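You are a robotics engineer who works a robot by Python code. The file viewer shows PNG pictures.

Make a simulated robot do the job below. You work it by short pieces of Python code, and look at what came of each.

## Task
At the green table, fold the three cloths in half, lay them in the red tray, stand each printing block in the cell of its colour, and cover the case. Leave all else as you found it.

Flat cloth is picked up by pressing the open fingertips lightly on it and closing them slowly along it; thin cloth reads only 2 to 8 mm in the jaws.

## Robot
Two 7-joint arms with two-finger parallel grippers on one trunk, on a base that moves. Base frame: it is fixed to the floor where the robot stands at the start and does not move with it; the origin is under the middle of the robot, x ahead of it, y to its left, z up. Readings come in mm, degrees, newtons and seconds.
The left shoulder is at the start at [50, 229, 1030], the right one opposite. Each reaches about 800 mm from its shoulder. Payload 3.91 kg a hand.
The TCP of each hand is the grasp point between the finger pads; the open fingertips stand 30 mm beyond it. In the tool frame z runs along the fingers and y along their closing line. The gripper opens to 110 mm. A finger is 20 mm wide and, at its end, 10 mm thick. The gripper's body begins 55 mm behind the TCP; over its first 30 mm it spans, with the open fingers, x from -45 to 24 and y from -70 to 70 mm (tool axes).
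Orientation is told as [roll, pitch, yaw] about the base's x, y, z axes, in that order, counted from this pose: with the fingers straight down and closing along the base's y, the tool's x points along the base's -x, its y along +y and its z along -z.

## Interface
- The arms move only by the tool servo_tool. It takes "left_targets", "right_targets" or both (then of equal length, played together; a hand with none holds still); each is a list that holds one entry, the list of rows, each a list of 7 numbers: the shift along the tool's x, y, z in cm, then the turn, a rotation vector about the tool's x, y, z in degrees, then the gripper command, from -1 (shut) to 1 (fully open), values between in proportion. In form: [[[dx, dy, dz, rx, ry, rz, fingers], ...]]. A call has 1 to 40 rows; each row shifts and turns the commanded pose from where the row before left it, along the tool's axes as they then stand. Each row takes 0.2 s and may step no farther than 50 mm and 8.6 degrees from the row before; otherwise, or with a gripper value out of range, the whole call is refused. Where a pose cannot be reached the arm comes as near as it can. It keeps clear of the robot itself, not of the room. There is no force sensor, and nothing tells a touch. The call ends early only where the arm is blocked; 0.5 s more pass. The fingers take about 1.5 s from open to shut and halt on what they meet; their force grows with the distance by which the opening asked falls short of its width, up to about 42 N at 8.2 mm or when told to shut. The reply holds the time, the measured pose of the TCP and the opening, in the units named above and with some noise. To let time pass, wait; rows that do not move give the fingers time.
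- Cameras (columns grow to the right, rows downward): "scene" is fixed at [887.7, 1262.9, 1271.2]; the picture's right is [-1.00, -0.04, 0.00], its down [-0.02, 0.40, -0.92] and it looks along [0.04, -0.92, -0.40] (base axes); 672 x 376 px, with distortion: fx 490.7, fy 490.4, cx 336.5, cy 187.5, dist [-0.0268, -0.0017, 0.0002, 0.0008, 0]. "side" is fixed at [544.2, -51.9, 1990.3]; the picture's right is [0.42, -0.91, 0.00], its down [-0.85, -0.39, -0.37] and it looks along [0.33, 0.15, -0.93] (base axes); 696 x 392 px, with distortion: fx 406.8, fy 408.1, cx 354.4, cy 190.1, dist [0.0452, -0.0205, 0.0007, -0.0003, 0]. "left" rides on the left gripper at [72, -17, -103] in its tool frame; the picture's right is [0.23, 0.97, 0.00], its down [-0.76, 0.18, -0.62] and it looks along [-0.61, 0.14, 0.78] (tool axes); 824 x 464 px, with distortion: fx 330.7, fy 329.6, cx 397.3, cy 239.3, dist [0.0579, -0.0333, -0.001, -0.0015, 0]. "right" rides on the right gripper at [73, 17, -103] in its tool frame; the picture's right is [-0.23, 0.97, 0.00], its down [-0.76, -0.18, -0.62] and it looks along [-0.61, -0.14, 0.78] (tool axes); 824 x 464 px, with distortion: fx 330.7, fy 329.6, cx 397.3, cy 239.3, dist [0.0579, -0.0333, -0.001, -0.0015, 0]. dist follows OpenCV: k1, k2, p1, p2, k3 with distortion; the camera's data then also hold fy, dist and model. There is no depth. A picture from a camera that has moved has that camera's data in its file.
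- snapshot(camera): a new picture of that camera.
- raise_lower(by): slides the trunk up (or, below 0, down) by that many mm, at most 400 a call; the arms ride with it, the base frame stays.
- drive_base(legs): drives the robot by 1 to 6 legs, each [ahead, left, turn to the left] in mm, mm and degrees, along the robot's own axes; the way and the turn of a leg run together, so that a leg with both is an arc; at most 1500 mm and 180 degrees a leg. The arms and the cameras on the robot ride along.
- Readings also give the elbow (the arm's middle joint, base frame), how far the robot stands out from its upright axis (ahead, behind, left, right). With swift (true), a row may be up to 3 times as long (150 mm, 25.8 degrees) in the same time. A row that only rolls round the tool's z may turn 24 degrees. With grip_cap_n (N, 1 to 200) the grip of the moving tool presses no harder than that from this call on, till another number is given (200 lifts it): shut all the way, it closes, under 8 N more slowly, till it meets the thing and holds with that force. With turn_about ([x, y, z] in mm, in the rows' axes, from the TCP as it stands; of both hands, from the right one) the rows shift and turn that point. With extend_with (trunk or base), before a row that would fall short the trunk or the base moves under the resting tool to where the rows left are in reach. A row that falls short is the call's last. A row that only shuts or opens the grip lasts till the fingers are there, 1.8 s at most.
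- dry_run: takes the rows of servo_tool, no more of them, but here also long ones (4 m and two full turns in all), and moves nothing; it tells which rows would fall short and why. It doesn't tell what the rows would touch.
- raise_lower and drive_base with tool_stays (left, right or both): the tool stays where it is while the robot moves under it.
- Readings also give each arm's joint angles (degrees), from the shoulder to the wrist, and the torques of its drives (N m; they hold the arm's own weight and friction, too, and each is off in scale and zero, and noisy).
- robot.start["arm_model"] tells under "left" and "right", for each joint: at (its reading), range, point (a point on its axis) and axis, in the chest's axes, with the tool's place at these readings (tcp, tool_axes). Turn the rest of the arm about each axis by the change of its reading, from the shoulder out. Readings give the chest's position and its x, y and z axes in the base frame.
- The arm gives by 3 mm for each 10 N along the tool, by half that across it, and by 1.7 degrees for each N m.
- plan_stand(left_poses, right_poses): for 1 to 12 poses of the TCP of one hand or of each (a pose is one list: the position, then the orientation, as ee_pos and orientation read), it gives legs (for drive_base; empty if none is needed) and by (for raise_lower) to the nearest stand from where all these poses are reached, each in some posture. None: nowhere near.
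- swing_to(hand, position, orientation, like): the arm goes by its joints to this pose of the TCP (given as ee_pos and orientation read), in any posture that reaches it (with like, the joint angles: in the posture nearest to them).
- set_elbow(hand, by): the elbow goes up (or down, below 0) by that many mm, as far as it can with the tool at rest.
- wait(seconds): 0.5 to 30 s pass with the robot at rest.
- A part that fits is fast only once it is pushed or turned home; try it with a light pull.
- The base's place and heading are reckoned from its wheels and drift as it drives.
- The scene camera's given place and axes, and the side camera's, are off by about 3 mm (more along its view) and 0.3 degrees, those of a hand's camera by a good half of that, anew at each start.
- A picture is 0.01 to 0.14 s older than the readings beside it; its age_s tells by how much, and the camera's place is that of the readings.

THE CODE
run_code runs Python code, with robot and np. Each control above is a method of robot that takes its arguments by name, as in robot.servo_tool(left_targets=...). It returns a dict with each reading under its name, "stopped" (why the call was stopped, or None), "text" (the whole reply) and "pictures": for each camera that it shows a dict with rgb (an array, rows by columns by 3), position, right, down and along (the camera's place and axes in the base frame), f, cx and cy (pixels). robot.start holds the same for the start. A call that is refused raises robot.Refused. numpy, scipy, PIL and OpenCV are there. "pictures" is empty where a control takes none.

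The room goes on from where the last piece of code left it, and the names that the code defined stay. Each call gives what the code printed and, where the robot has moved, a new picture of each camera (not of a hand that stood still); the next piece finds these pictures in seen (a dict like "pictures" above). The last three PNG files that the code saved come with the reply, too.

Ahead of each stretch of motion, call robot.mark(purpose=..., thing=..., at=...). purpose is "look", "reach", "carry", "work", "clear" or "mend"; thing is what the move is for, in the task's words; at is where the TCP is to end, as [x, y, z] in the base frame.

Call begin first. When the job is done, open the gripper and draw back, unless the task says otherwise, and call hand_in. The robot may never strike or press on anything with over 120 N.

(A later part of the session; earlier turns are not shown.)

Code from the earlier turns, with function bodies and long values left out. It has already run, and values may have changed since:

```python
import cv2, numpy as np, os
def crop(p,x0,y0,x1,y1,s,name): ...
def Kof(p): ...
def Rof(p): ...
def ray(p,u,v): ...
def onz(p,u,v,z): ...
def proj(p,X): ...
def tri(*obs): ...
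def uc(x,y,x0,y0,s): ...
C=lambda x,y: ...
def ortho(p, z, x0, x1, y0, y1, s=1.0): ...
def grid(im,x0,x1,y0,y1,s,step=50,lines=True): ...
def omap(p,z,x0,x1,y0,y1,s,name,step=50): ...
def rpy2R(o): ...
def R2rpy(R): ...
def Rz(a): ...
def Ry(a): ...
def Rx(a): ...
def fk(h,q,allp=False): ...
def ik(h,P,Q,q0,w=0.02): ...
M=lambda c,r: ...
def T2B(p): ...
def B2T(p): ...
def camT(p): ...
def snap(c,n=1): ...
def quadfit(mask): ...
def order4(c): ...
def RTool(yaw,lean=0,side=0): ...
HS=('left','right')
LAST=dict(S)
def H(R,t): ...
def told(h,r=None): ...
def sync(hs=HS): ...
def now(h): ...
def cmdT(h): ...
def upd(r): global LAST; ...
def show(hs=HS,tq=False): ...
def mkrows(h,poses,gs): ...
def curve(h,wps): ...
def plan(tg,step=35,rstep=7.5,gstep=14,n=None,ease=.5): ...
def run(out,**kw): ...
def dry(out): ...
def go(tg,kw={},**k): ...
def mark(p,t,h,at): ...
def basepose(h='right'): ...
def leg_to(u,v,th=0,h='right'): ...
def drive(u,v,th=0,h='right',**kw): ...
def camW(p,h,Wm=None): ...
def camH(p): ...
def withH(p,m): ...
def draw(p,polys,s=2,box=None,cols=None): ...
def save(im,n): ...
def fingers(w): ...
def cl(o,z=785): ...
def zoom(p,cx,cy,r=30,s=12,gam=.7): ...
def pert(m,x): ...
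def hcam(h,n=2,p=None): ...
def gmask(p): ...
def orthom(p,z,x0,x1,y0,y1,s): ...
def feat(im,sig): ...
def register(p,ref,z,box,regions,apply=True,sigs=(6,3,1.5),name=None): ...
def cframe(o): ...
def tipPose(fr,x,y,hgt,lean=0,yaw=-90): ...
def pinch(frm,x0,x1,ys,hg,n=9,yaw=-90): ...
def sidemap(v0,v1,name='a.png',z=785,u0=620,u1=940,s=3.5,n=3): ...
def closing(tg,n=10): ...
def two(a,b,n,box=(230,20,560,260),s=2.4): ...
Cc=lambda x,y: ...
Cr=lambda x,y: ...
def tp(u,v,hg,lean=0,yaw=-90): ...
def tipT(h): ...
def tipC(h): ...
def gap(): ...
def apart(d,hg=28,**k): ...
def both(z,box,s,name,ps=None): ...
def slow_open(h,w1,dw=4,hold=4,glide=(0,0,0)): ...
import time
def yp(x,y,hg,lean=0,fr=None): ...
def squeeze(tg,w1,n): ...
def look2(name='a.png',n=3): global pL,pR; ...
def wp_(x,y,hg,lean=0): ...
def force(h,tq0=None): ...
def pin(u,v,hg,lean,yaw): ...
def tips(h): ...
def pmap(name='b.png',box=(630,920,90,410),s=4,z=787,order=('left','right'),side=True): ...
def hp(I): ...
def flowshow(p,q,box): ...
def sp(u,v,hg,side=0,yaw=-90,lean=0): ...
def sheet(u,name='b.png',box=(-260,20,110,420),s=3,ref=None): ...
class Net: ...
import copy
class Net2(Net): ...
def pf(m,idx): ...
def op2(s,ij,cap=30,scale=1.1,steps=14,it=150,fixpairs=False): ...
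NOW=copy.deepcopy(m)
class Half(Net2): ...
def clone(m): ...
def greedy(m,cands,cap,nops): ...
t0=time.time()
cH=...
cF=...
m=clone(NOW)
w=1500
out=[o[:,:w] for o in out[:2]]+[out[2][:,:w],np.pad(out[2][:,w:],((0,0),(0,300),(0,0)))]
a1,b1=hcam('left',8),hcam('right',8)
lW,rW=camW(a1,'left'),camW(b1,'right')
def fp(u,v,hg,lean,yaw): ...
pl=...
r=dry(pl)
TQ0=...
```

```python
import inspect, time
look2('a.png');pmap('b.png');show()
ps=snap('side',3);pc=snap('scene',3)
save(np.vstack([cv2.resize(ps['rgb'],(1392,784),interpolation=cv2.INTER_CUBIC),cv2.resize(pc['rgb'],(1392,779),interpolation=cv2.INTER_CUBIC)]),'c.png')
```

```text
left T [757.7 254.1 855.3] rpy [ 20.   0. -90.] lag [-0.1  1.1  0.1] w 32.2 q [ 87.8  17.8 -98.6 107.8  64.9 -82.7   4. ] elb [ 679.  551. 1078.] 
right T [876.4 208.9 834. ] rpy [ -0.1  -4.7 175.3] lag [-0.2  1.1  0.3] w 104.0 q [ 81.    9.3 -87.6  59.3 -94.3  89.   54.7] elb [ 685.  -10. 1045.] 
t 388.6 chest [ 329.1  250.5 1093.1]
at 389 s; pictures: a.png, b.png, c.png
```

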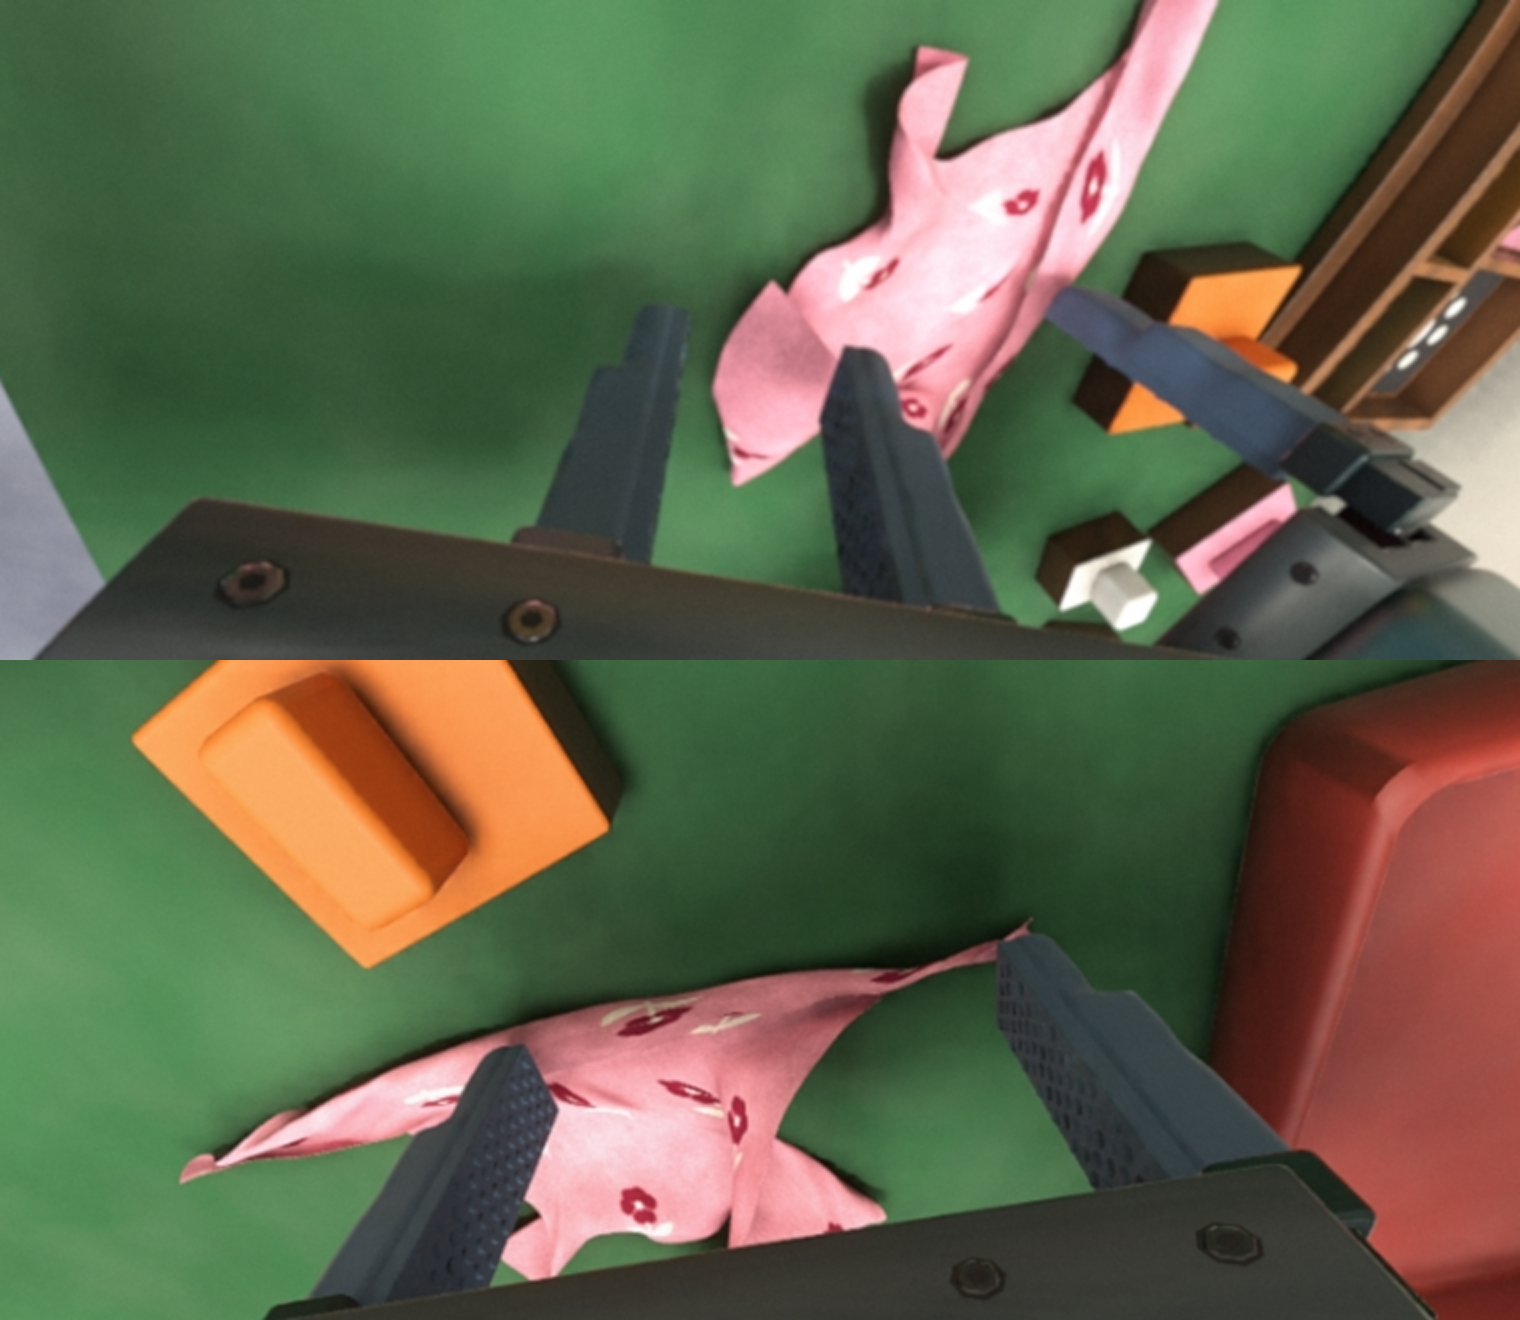

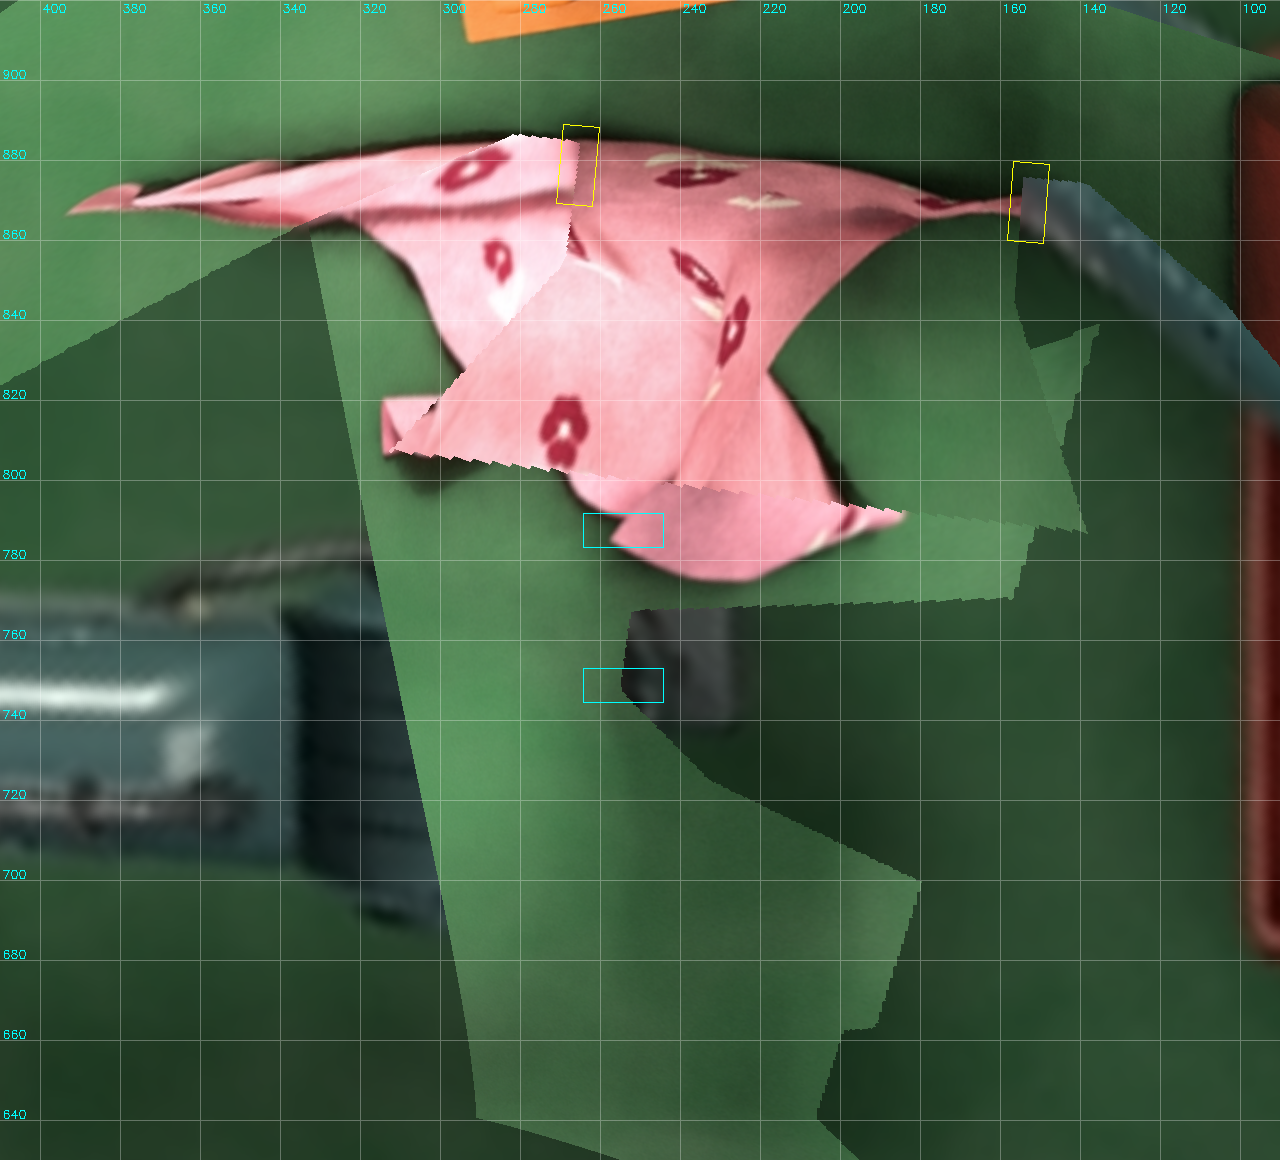

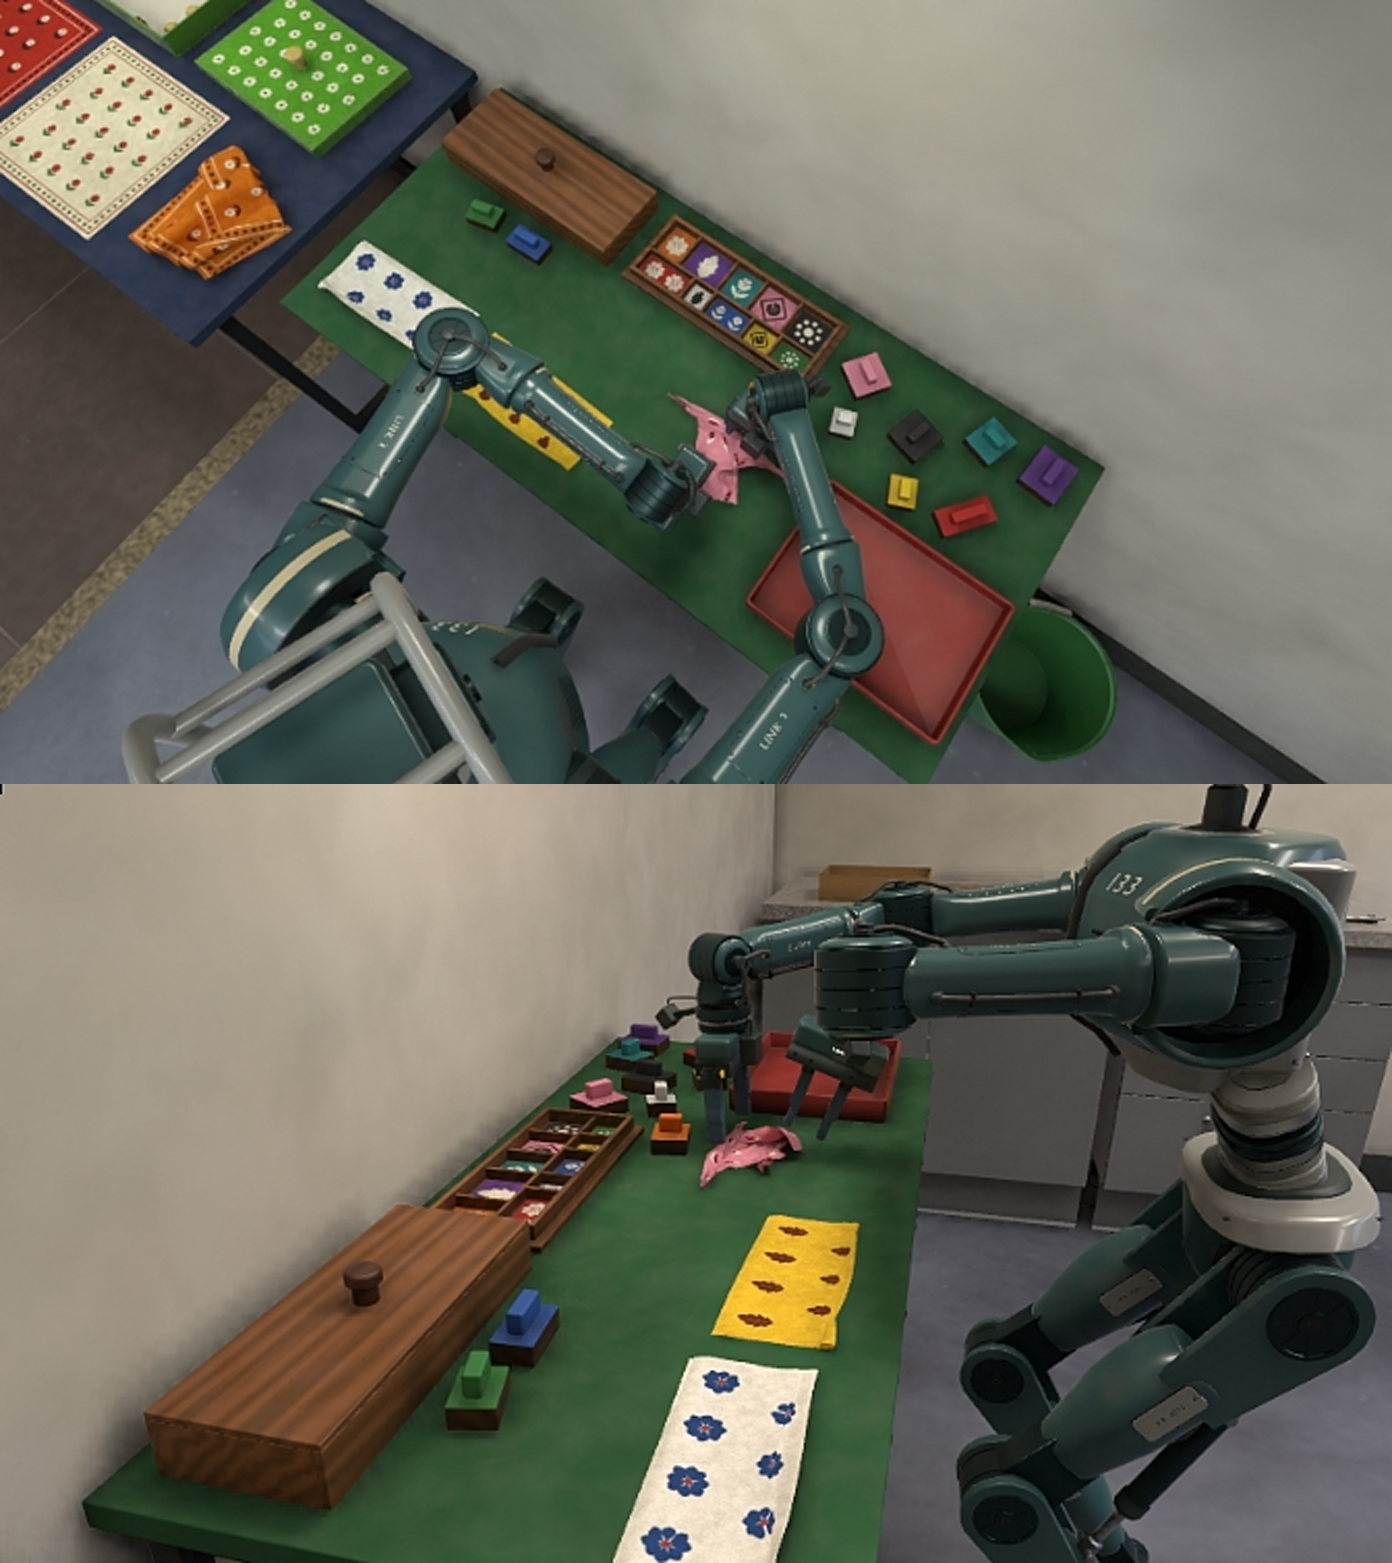

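```python
mark('mend','pink cloth','left',sp(781,252,10,0,-90,20)[0])
pl=plan({'right':[(*fp(874,208,6,-5,-185),104),(*fp(874,208,-2,-5,-185),104)],'left':[(*sp(776,252,24,0,-90,20),32),(*sp(781,252,10,0,-90,20),32)]},step=12)
dry(pl);run(pl);show();print(force('right',TQ0['right']),force('left',TQ0['left']))
look2('a.png');pmap('b.png')
```

```text
4 rows: every row is in reach
left T [769.7 252.7 824.2] rpy [ 20.1   0.  -90. ] lag [-1.1  0.7  1. ] w 32.2 q [  84.5   16.9 -100.7  103.6   61.6  -79.6    2.4] elb [ 678.  546. 1061.] 
right T [876.9 209.2 818.8] rpy [  0.2  -4.5 175.2] lag [0.3 1.4 5.1] w 104.0 q [ 79.7   8.7 -88.3  58.  -95.1  87.5  54.1] elb [ 684.   -6. 1038.] 
t 389.8 chest [ 328.2  250.2 1093.2]
[-2.1 -2.4  7.6] [-1.  -1.1 -0.2]
at 391 s; pictures: scene, right, left, side, a.png, b.png
```

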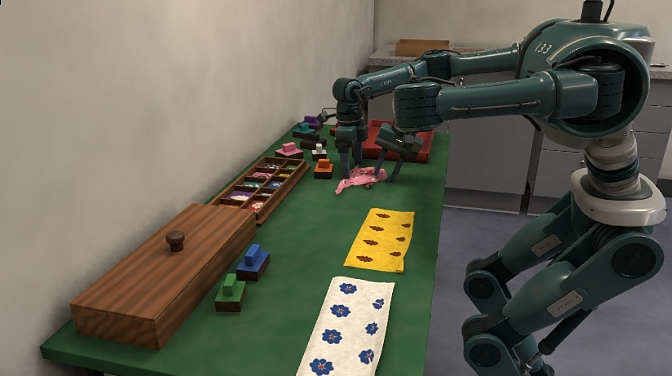

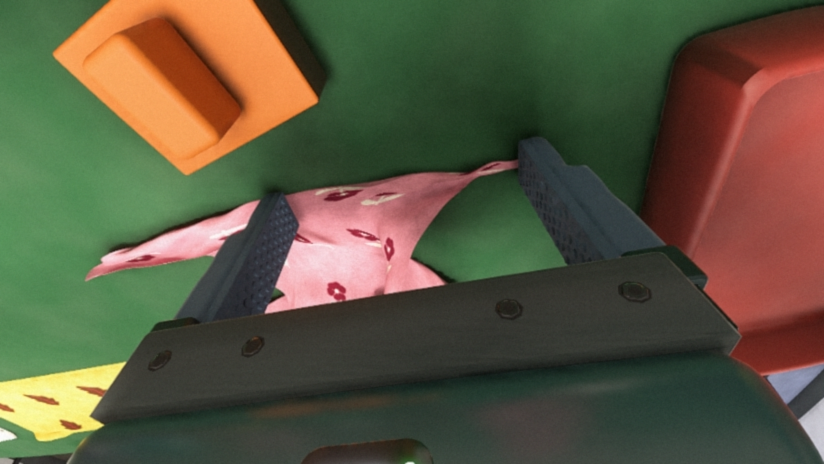

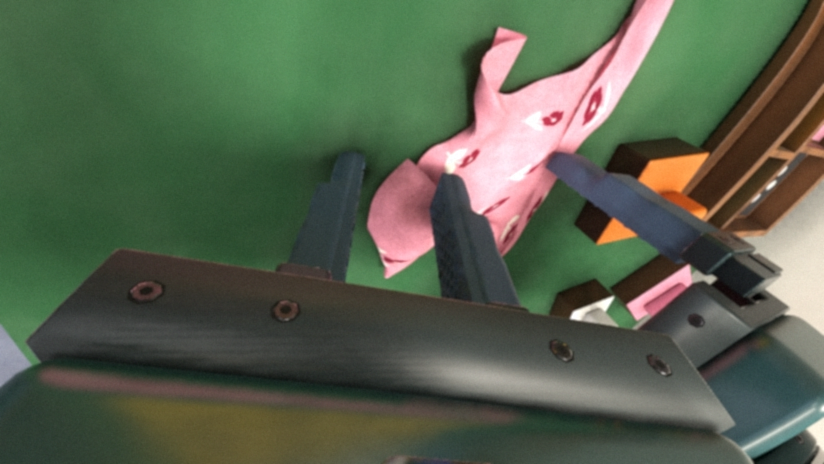

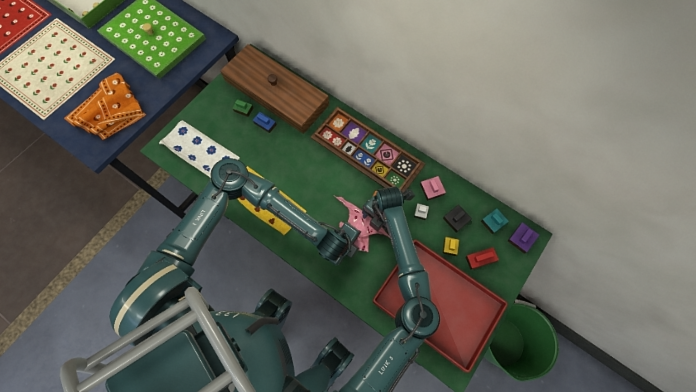

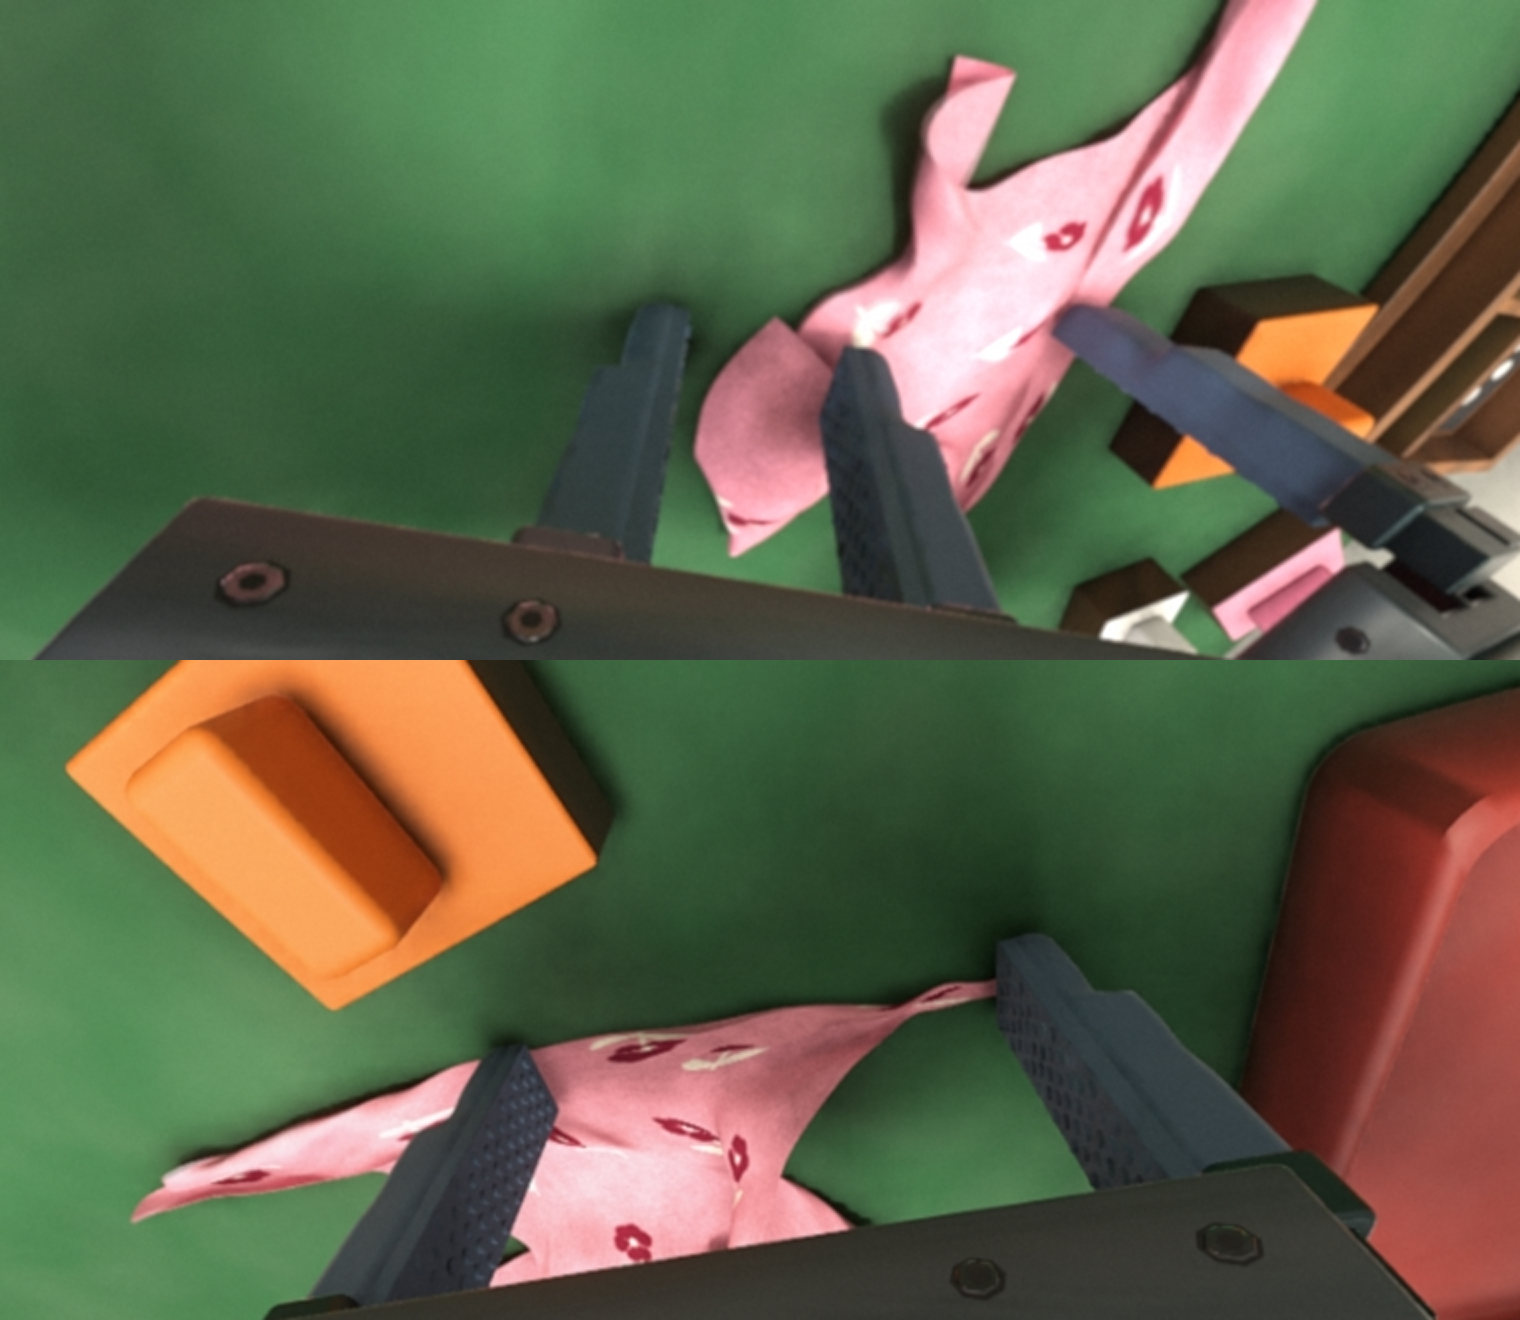

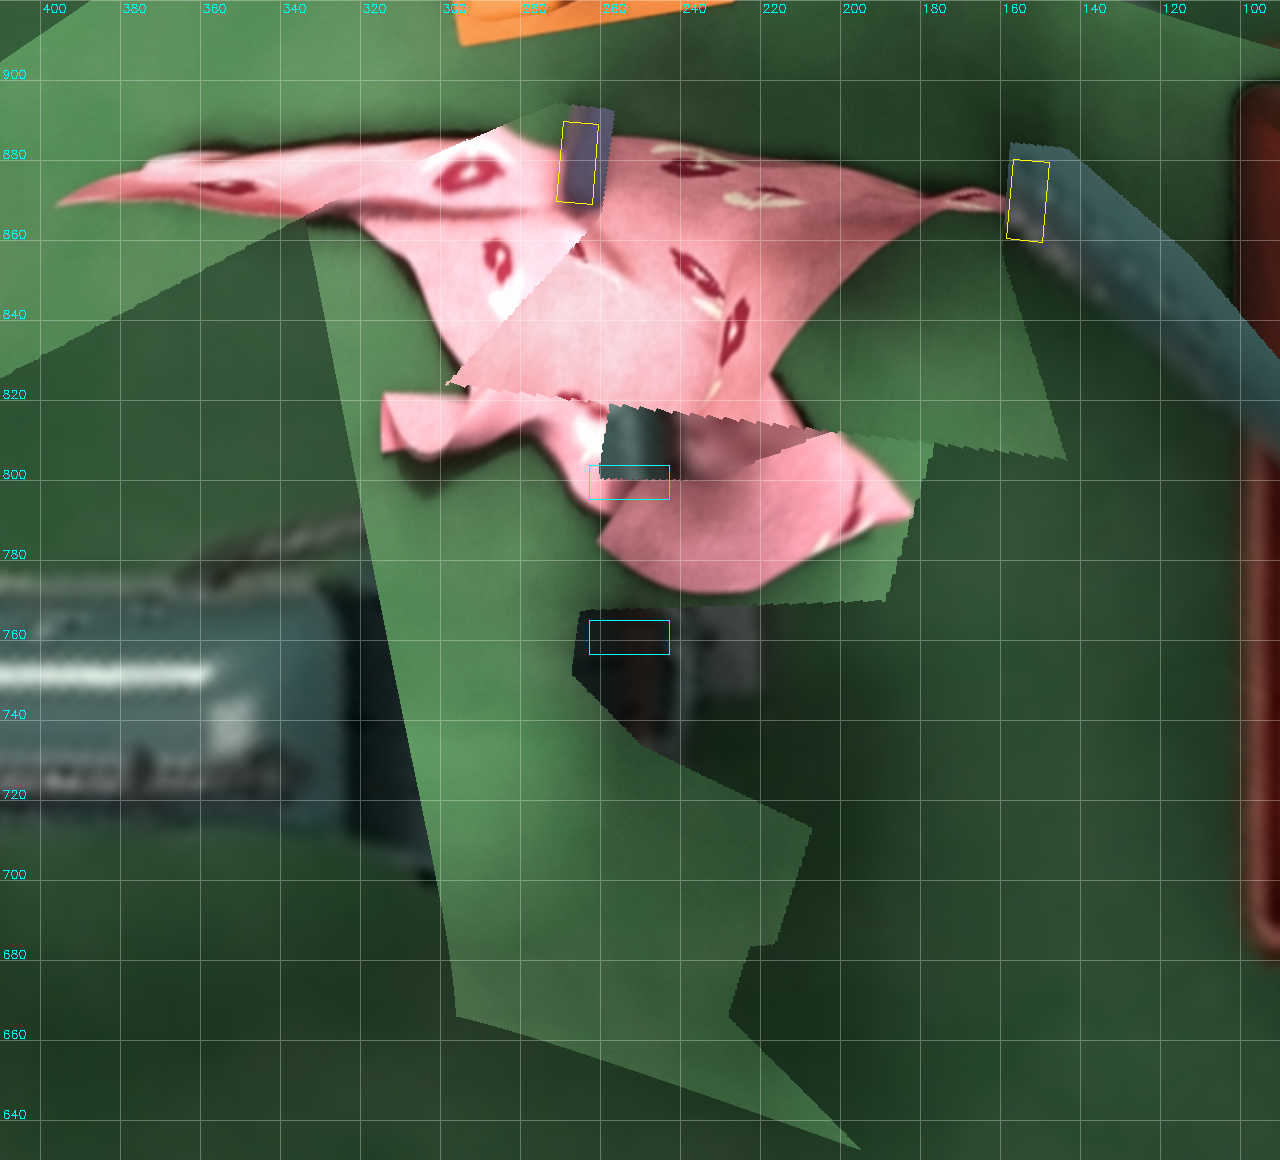

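```python
pc=camT(snap('scene',8));crop(pc,325,150,405,205,14,'a.png')
print([proj(pc,np.array(x)) for x in [(780,263,801),(785,261,790),(800,253,800),(761,253,797)]])
```

```text
[array([[382.7, 176.9]]), array([[380.7, 180.4]]), array([[375.6, 175.2]]), array([[390.6, 177.6]])]
at 391 s; pictures: a.png
```

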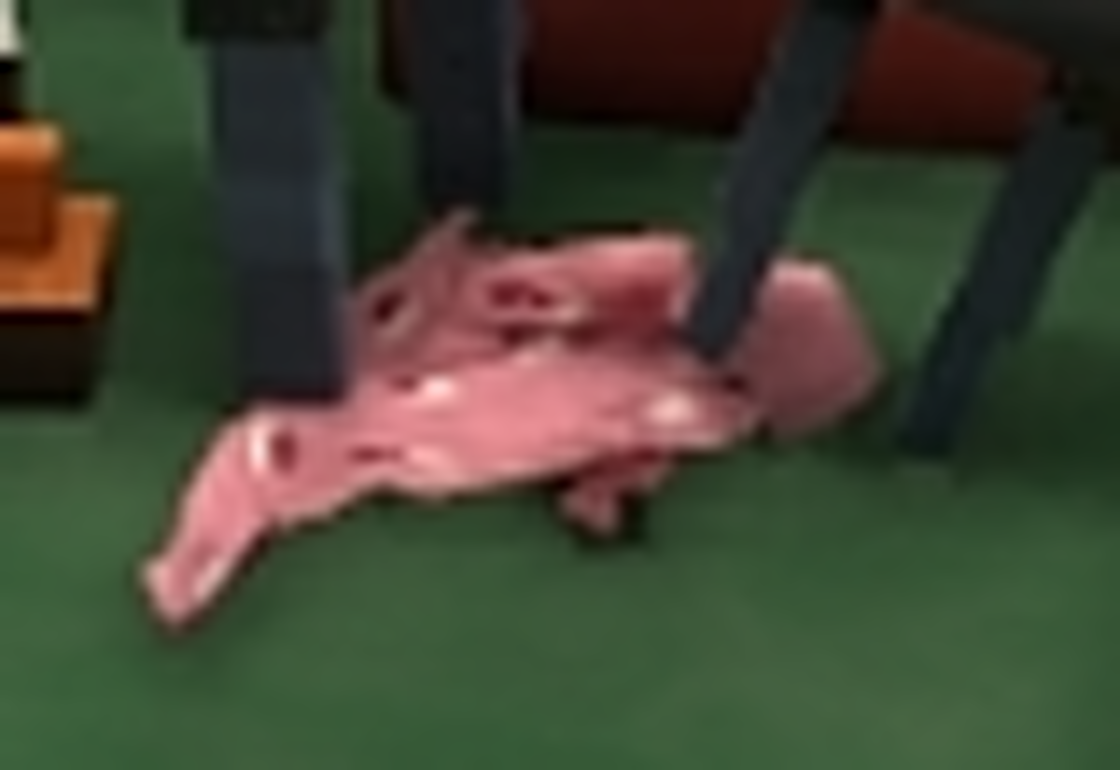

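```python
closing({'left':sp(781,253,7,0,-90,20)},7);show(['left']);look2('a.png')
pc=camT(snap('scene',8));crop(pc,325,150,405,205,10,'b.png')
```

```text
left T [770.8 253.9 821. ] rpy [ 20.1   0.  -90. ] lag [0.  0.9 0.8] w 0.0 q [  84.2   17.1 -100.9  103.4   61.2  -79.2    2.3] elb [ 678.  547. 1059.] 
t 397.9 chest [ 328.4  250.2 1093. ]
at 398 s; pictures: scene, left, side, a.png, b.png
```

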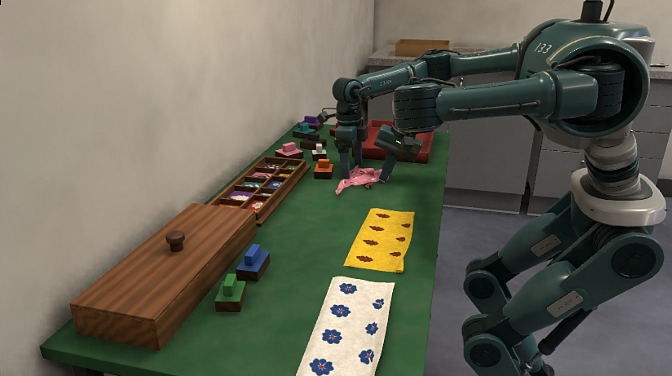

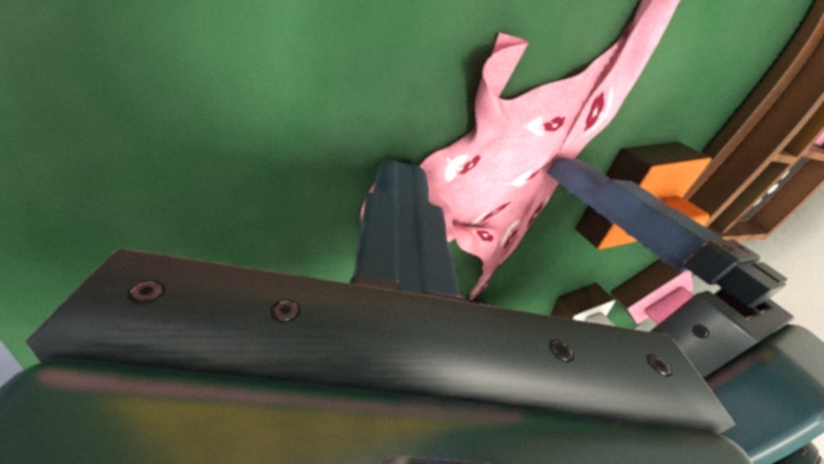

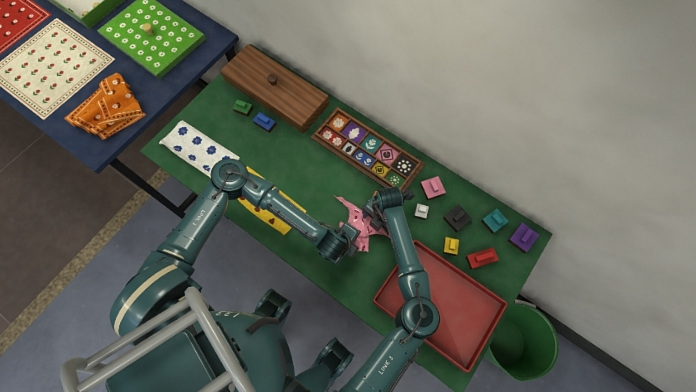

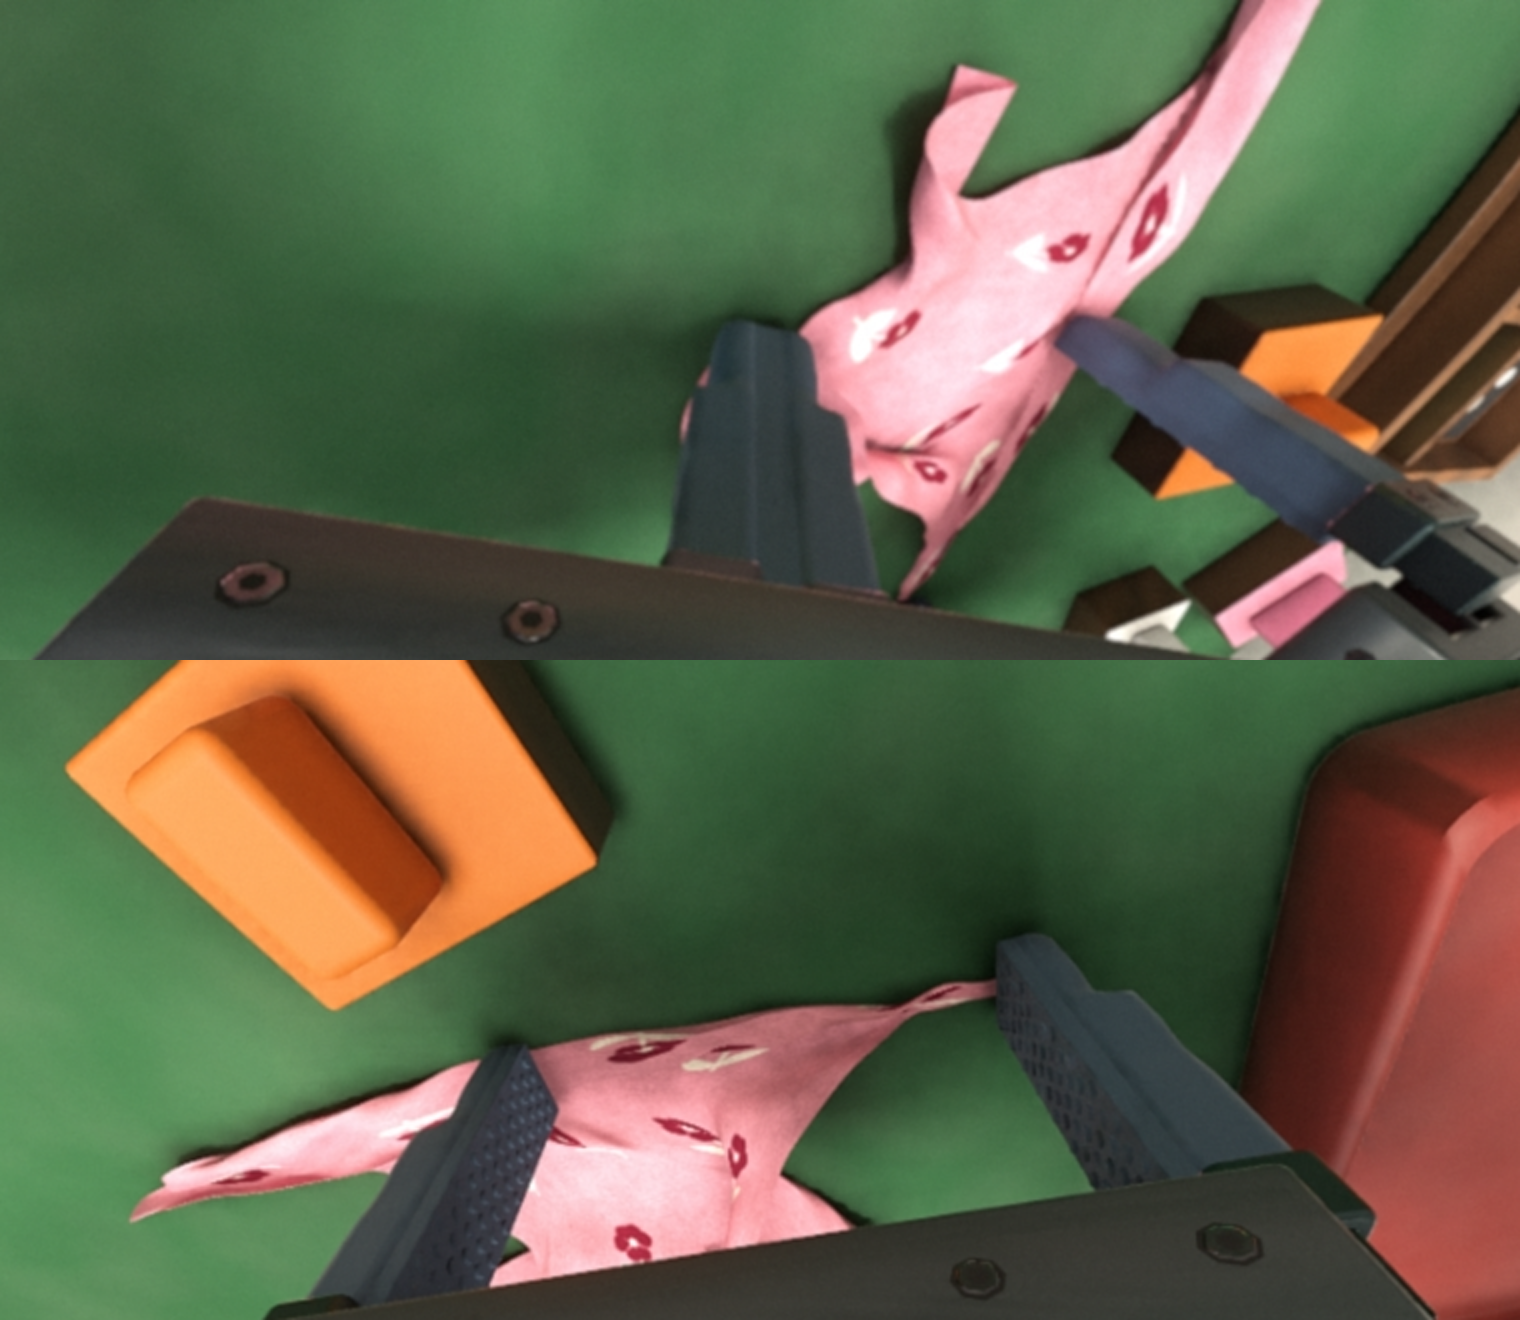

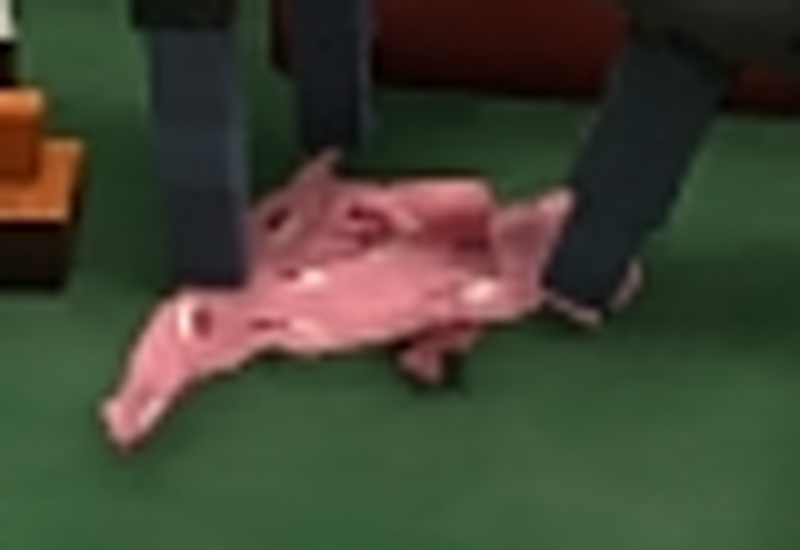

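```python
wps=[(*sp(786,252,11,0,-90,20),0),(*sp(792,250,7,0,-90,20),0),(*sp(792,250,-1,0,-90,20),0)]
drag=[(*sp(768,238,-1,0,-90,20),0),(*sp(752,205,-1,0,-90,22),0),(*sp(755,172,-1,0,-90,24),0),(*sp(770,155,-1,0,-90,25),0)]
dry(plan({'left':wps+drag},step=14))
pc=camT(snap('scene',6));crop(pc,310,70,450,200,7,'b.png')
```

```text
12 rows: every row is in reach
at 398 s; pictures: scene, side, b.png
```

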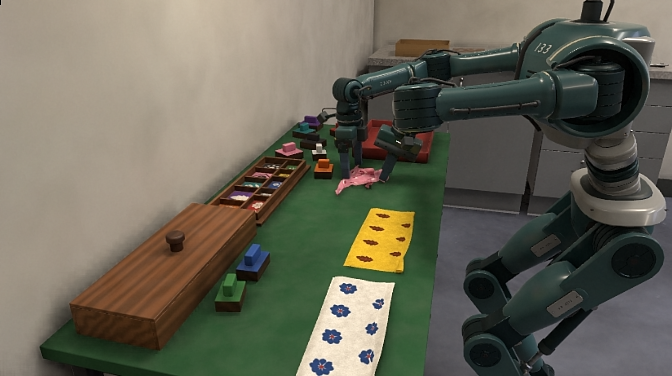

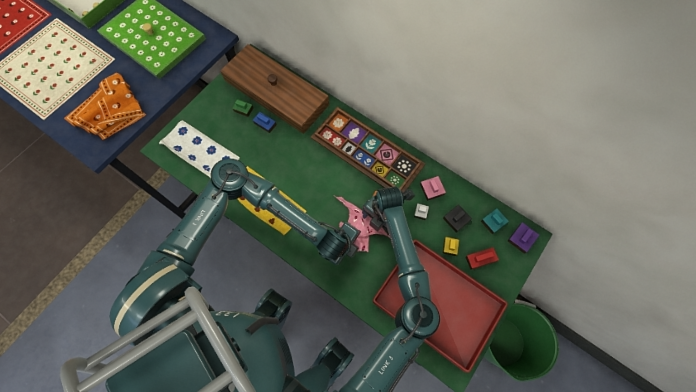

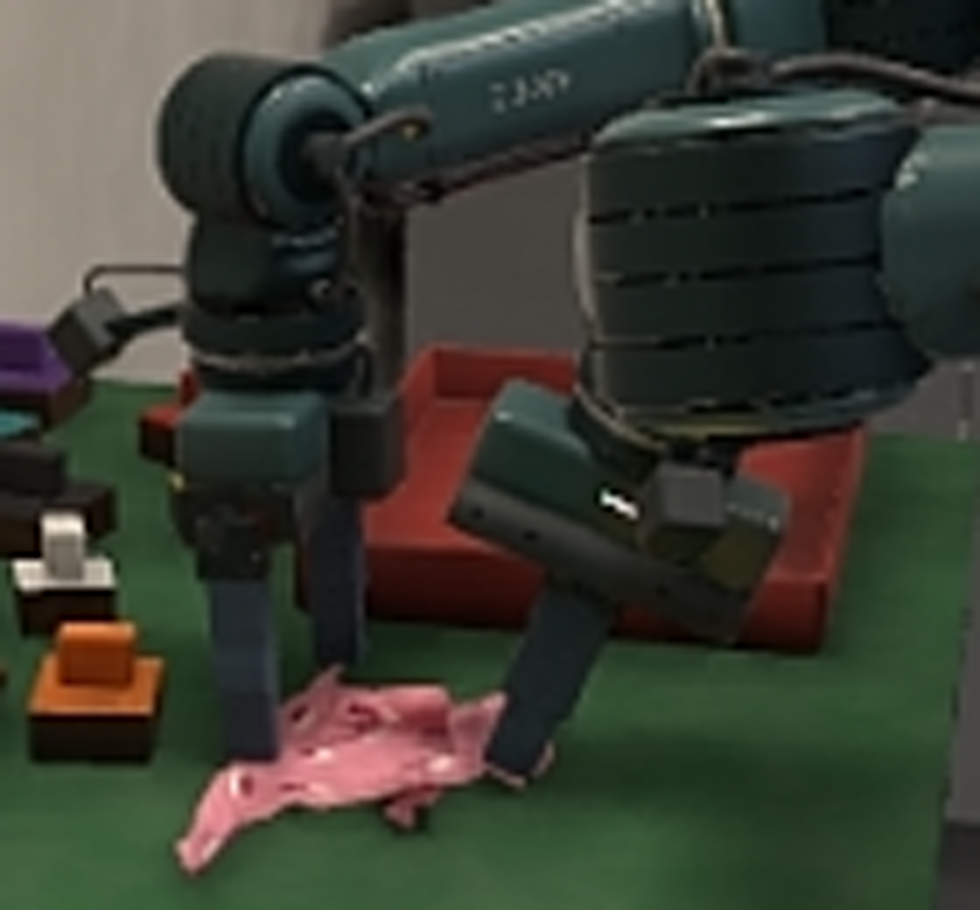

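```python
mark('mend','pink cloth','left',sp(762,222,-1,0,-90,20)[0])
go({'left':[(*sp(786,251,11,0,-90,20),0),(*sp(790,249,7,0,-90,20),0),(*sp(790,249,-2,0,-90,20),0)]},step=7)
show(['left'])
go({'left':[(*sp(772,240,-2,0,-90,20),0),(*sp(760,220,-2,0,-90,20),0)]},step=10)
show();look2('a.png');pmap('b.png')
pc=camT(snap('scene',6));crop(pc,325,150,415,205,10,'c.png')
```

```text
left T [779.2 249.9 819.4] rpy [ 20.3  -0.  -90. ] lag [-0.5  0.9  8.2] w 0.0 q [  83.8   16.1 -100.7  100.8   61.2  -78.6    0.9] elb [ 679.  542. 1057.] 
t 398.9 chest [ 327.3  250.5 1093.3]
left T [753.4 224.  819.3] rpy [ 21.1   0.5 -89.5] lag [3.7 4.  8.1] w 0.0 q [  83.8   11.2 -101.5  102.3   60.   -81.6    7.3] elb [ 683.  516. 1056.] 
right T [876.9 209.2 818.8] rpy [  0.2  -4.5 175.2] lag [0.3 1.4 5.1] w 104.0 q [ 79.6   8.8 -88.3  58.  -95.2  87.5  54. ] elb [ 684.   -6. 1038.] 
t 400.3 chest [ 327.8  250.9 1093.5]
at 403 s; pictures: scene, left, side, a.png, b.png, c.png
```

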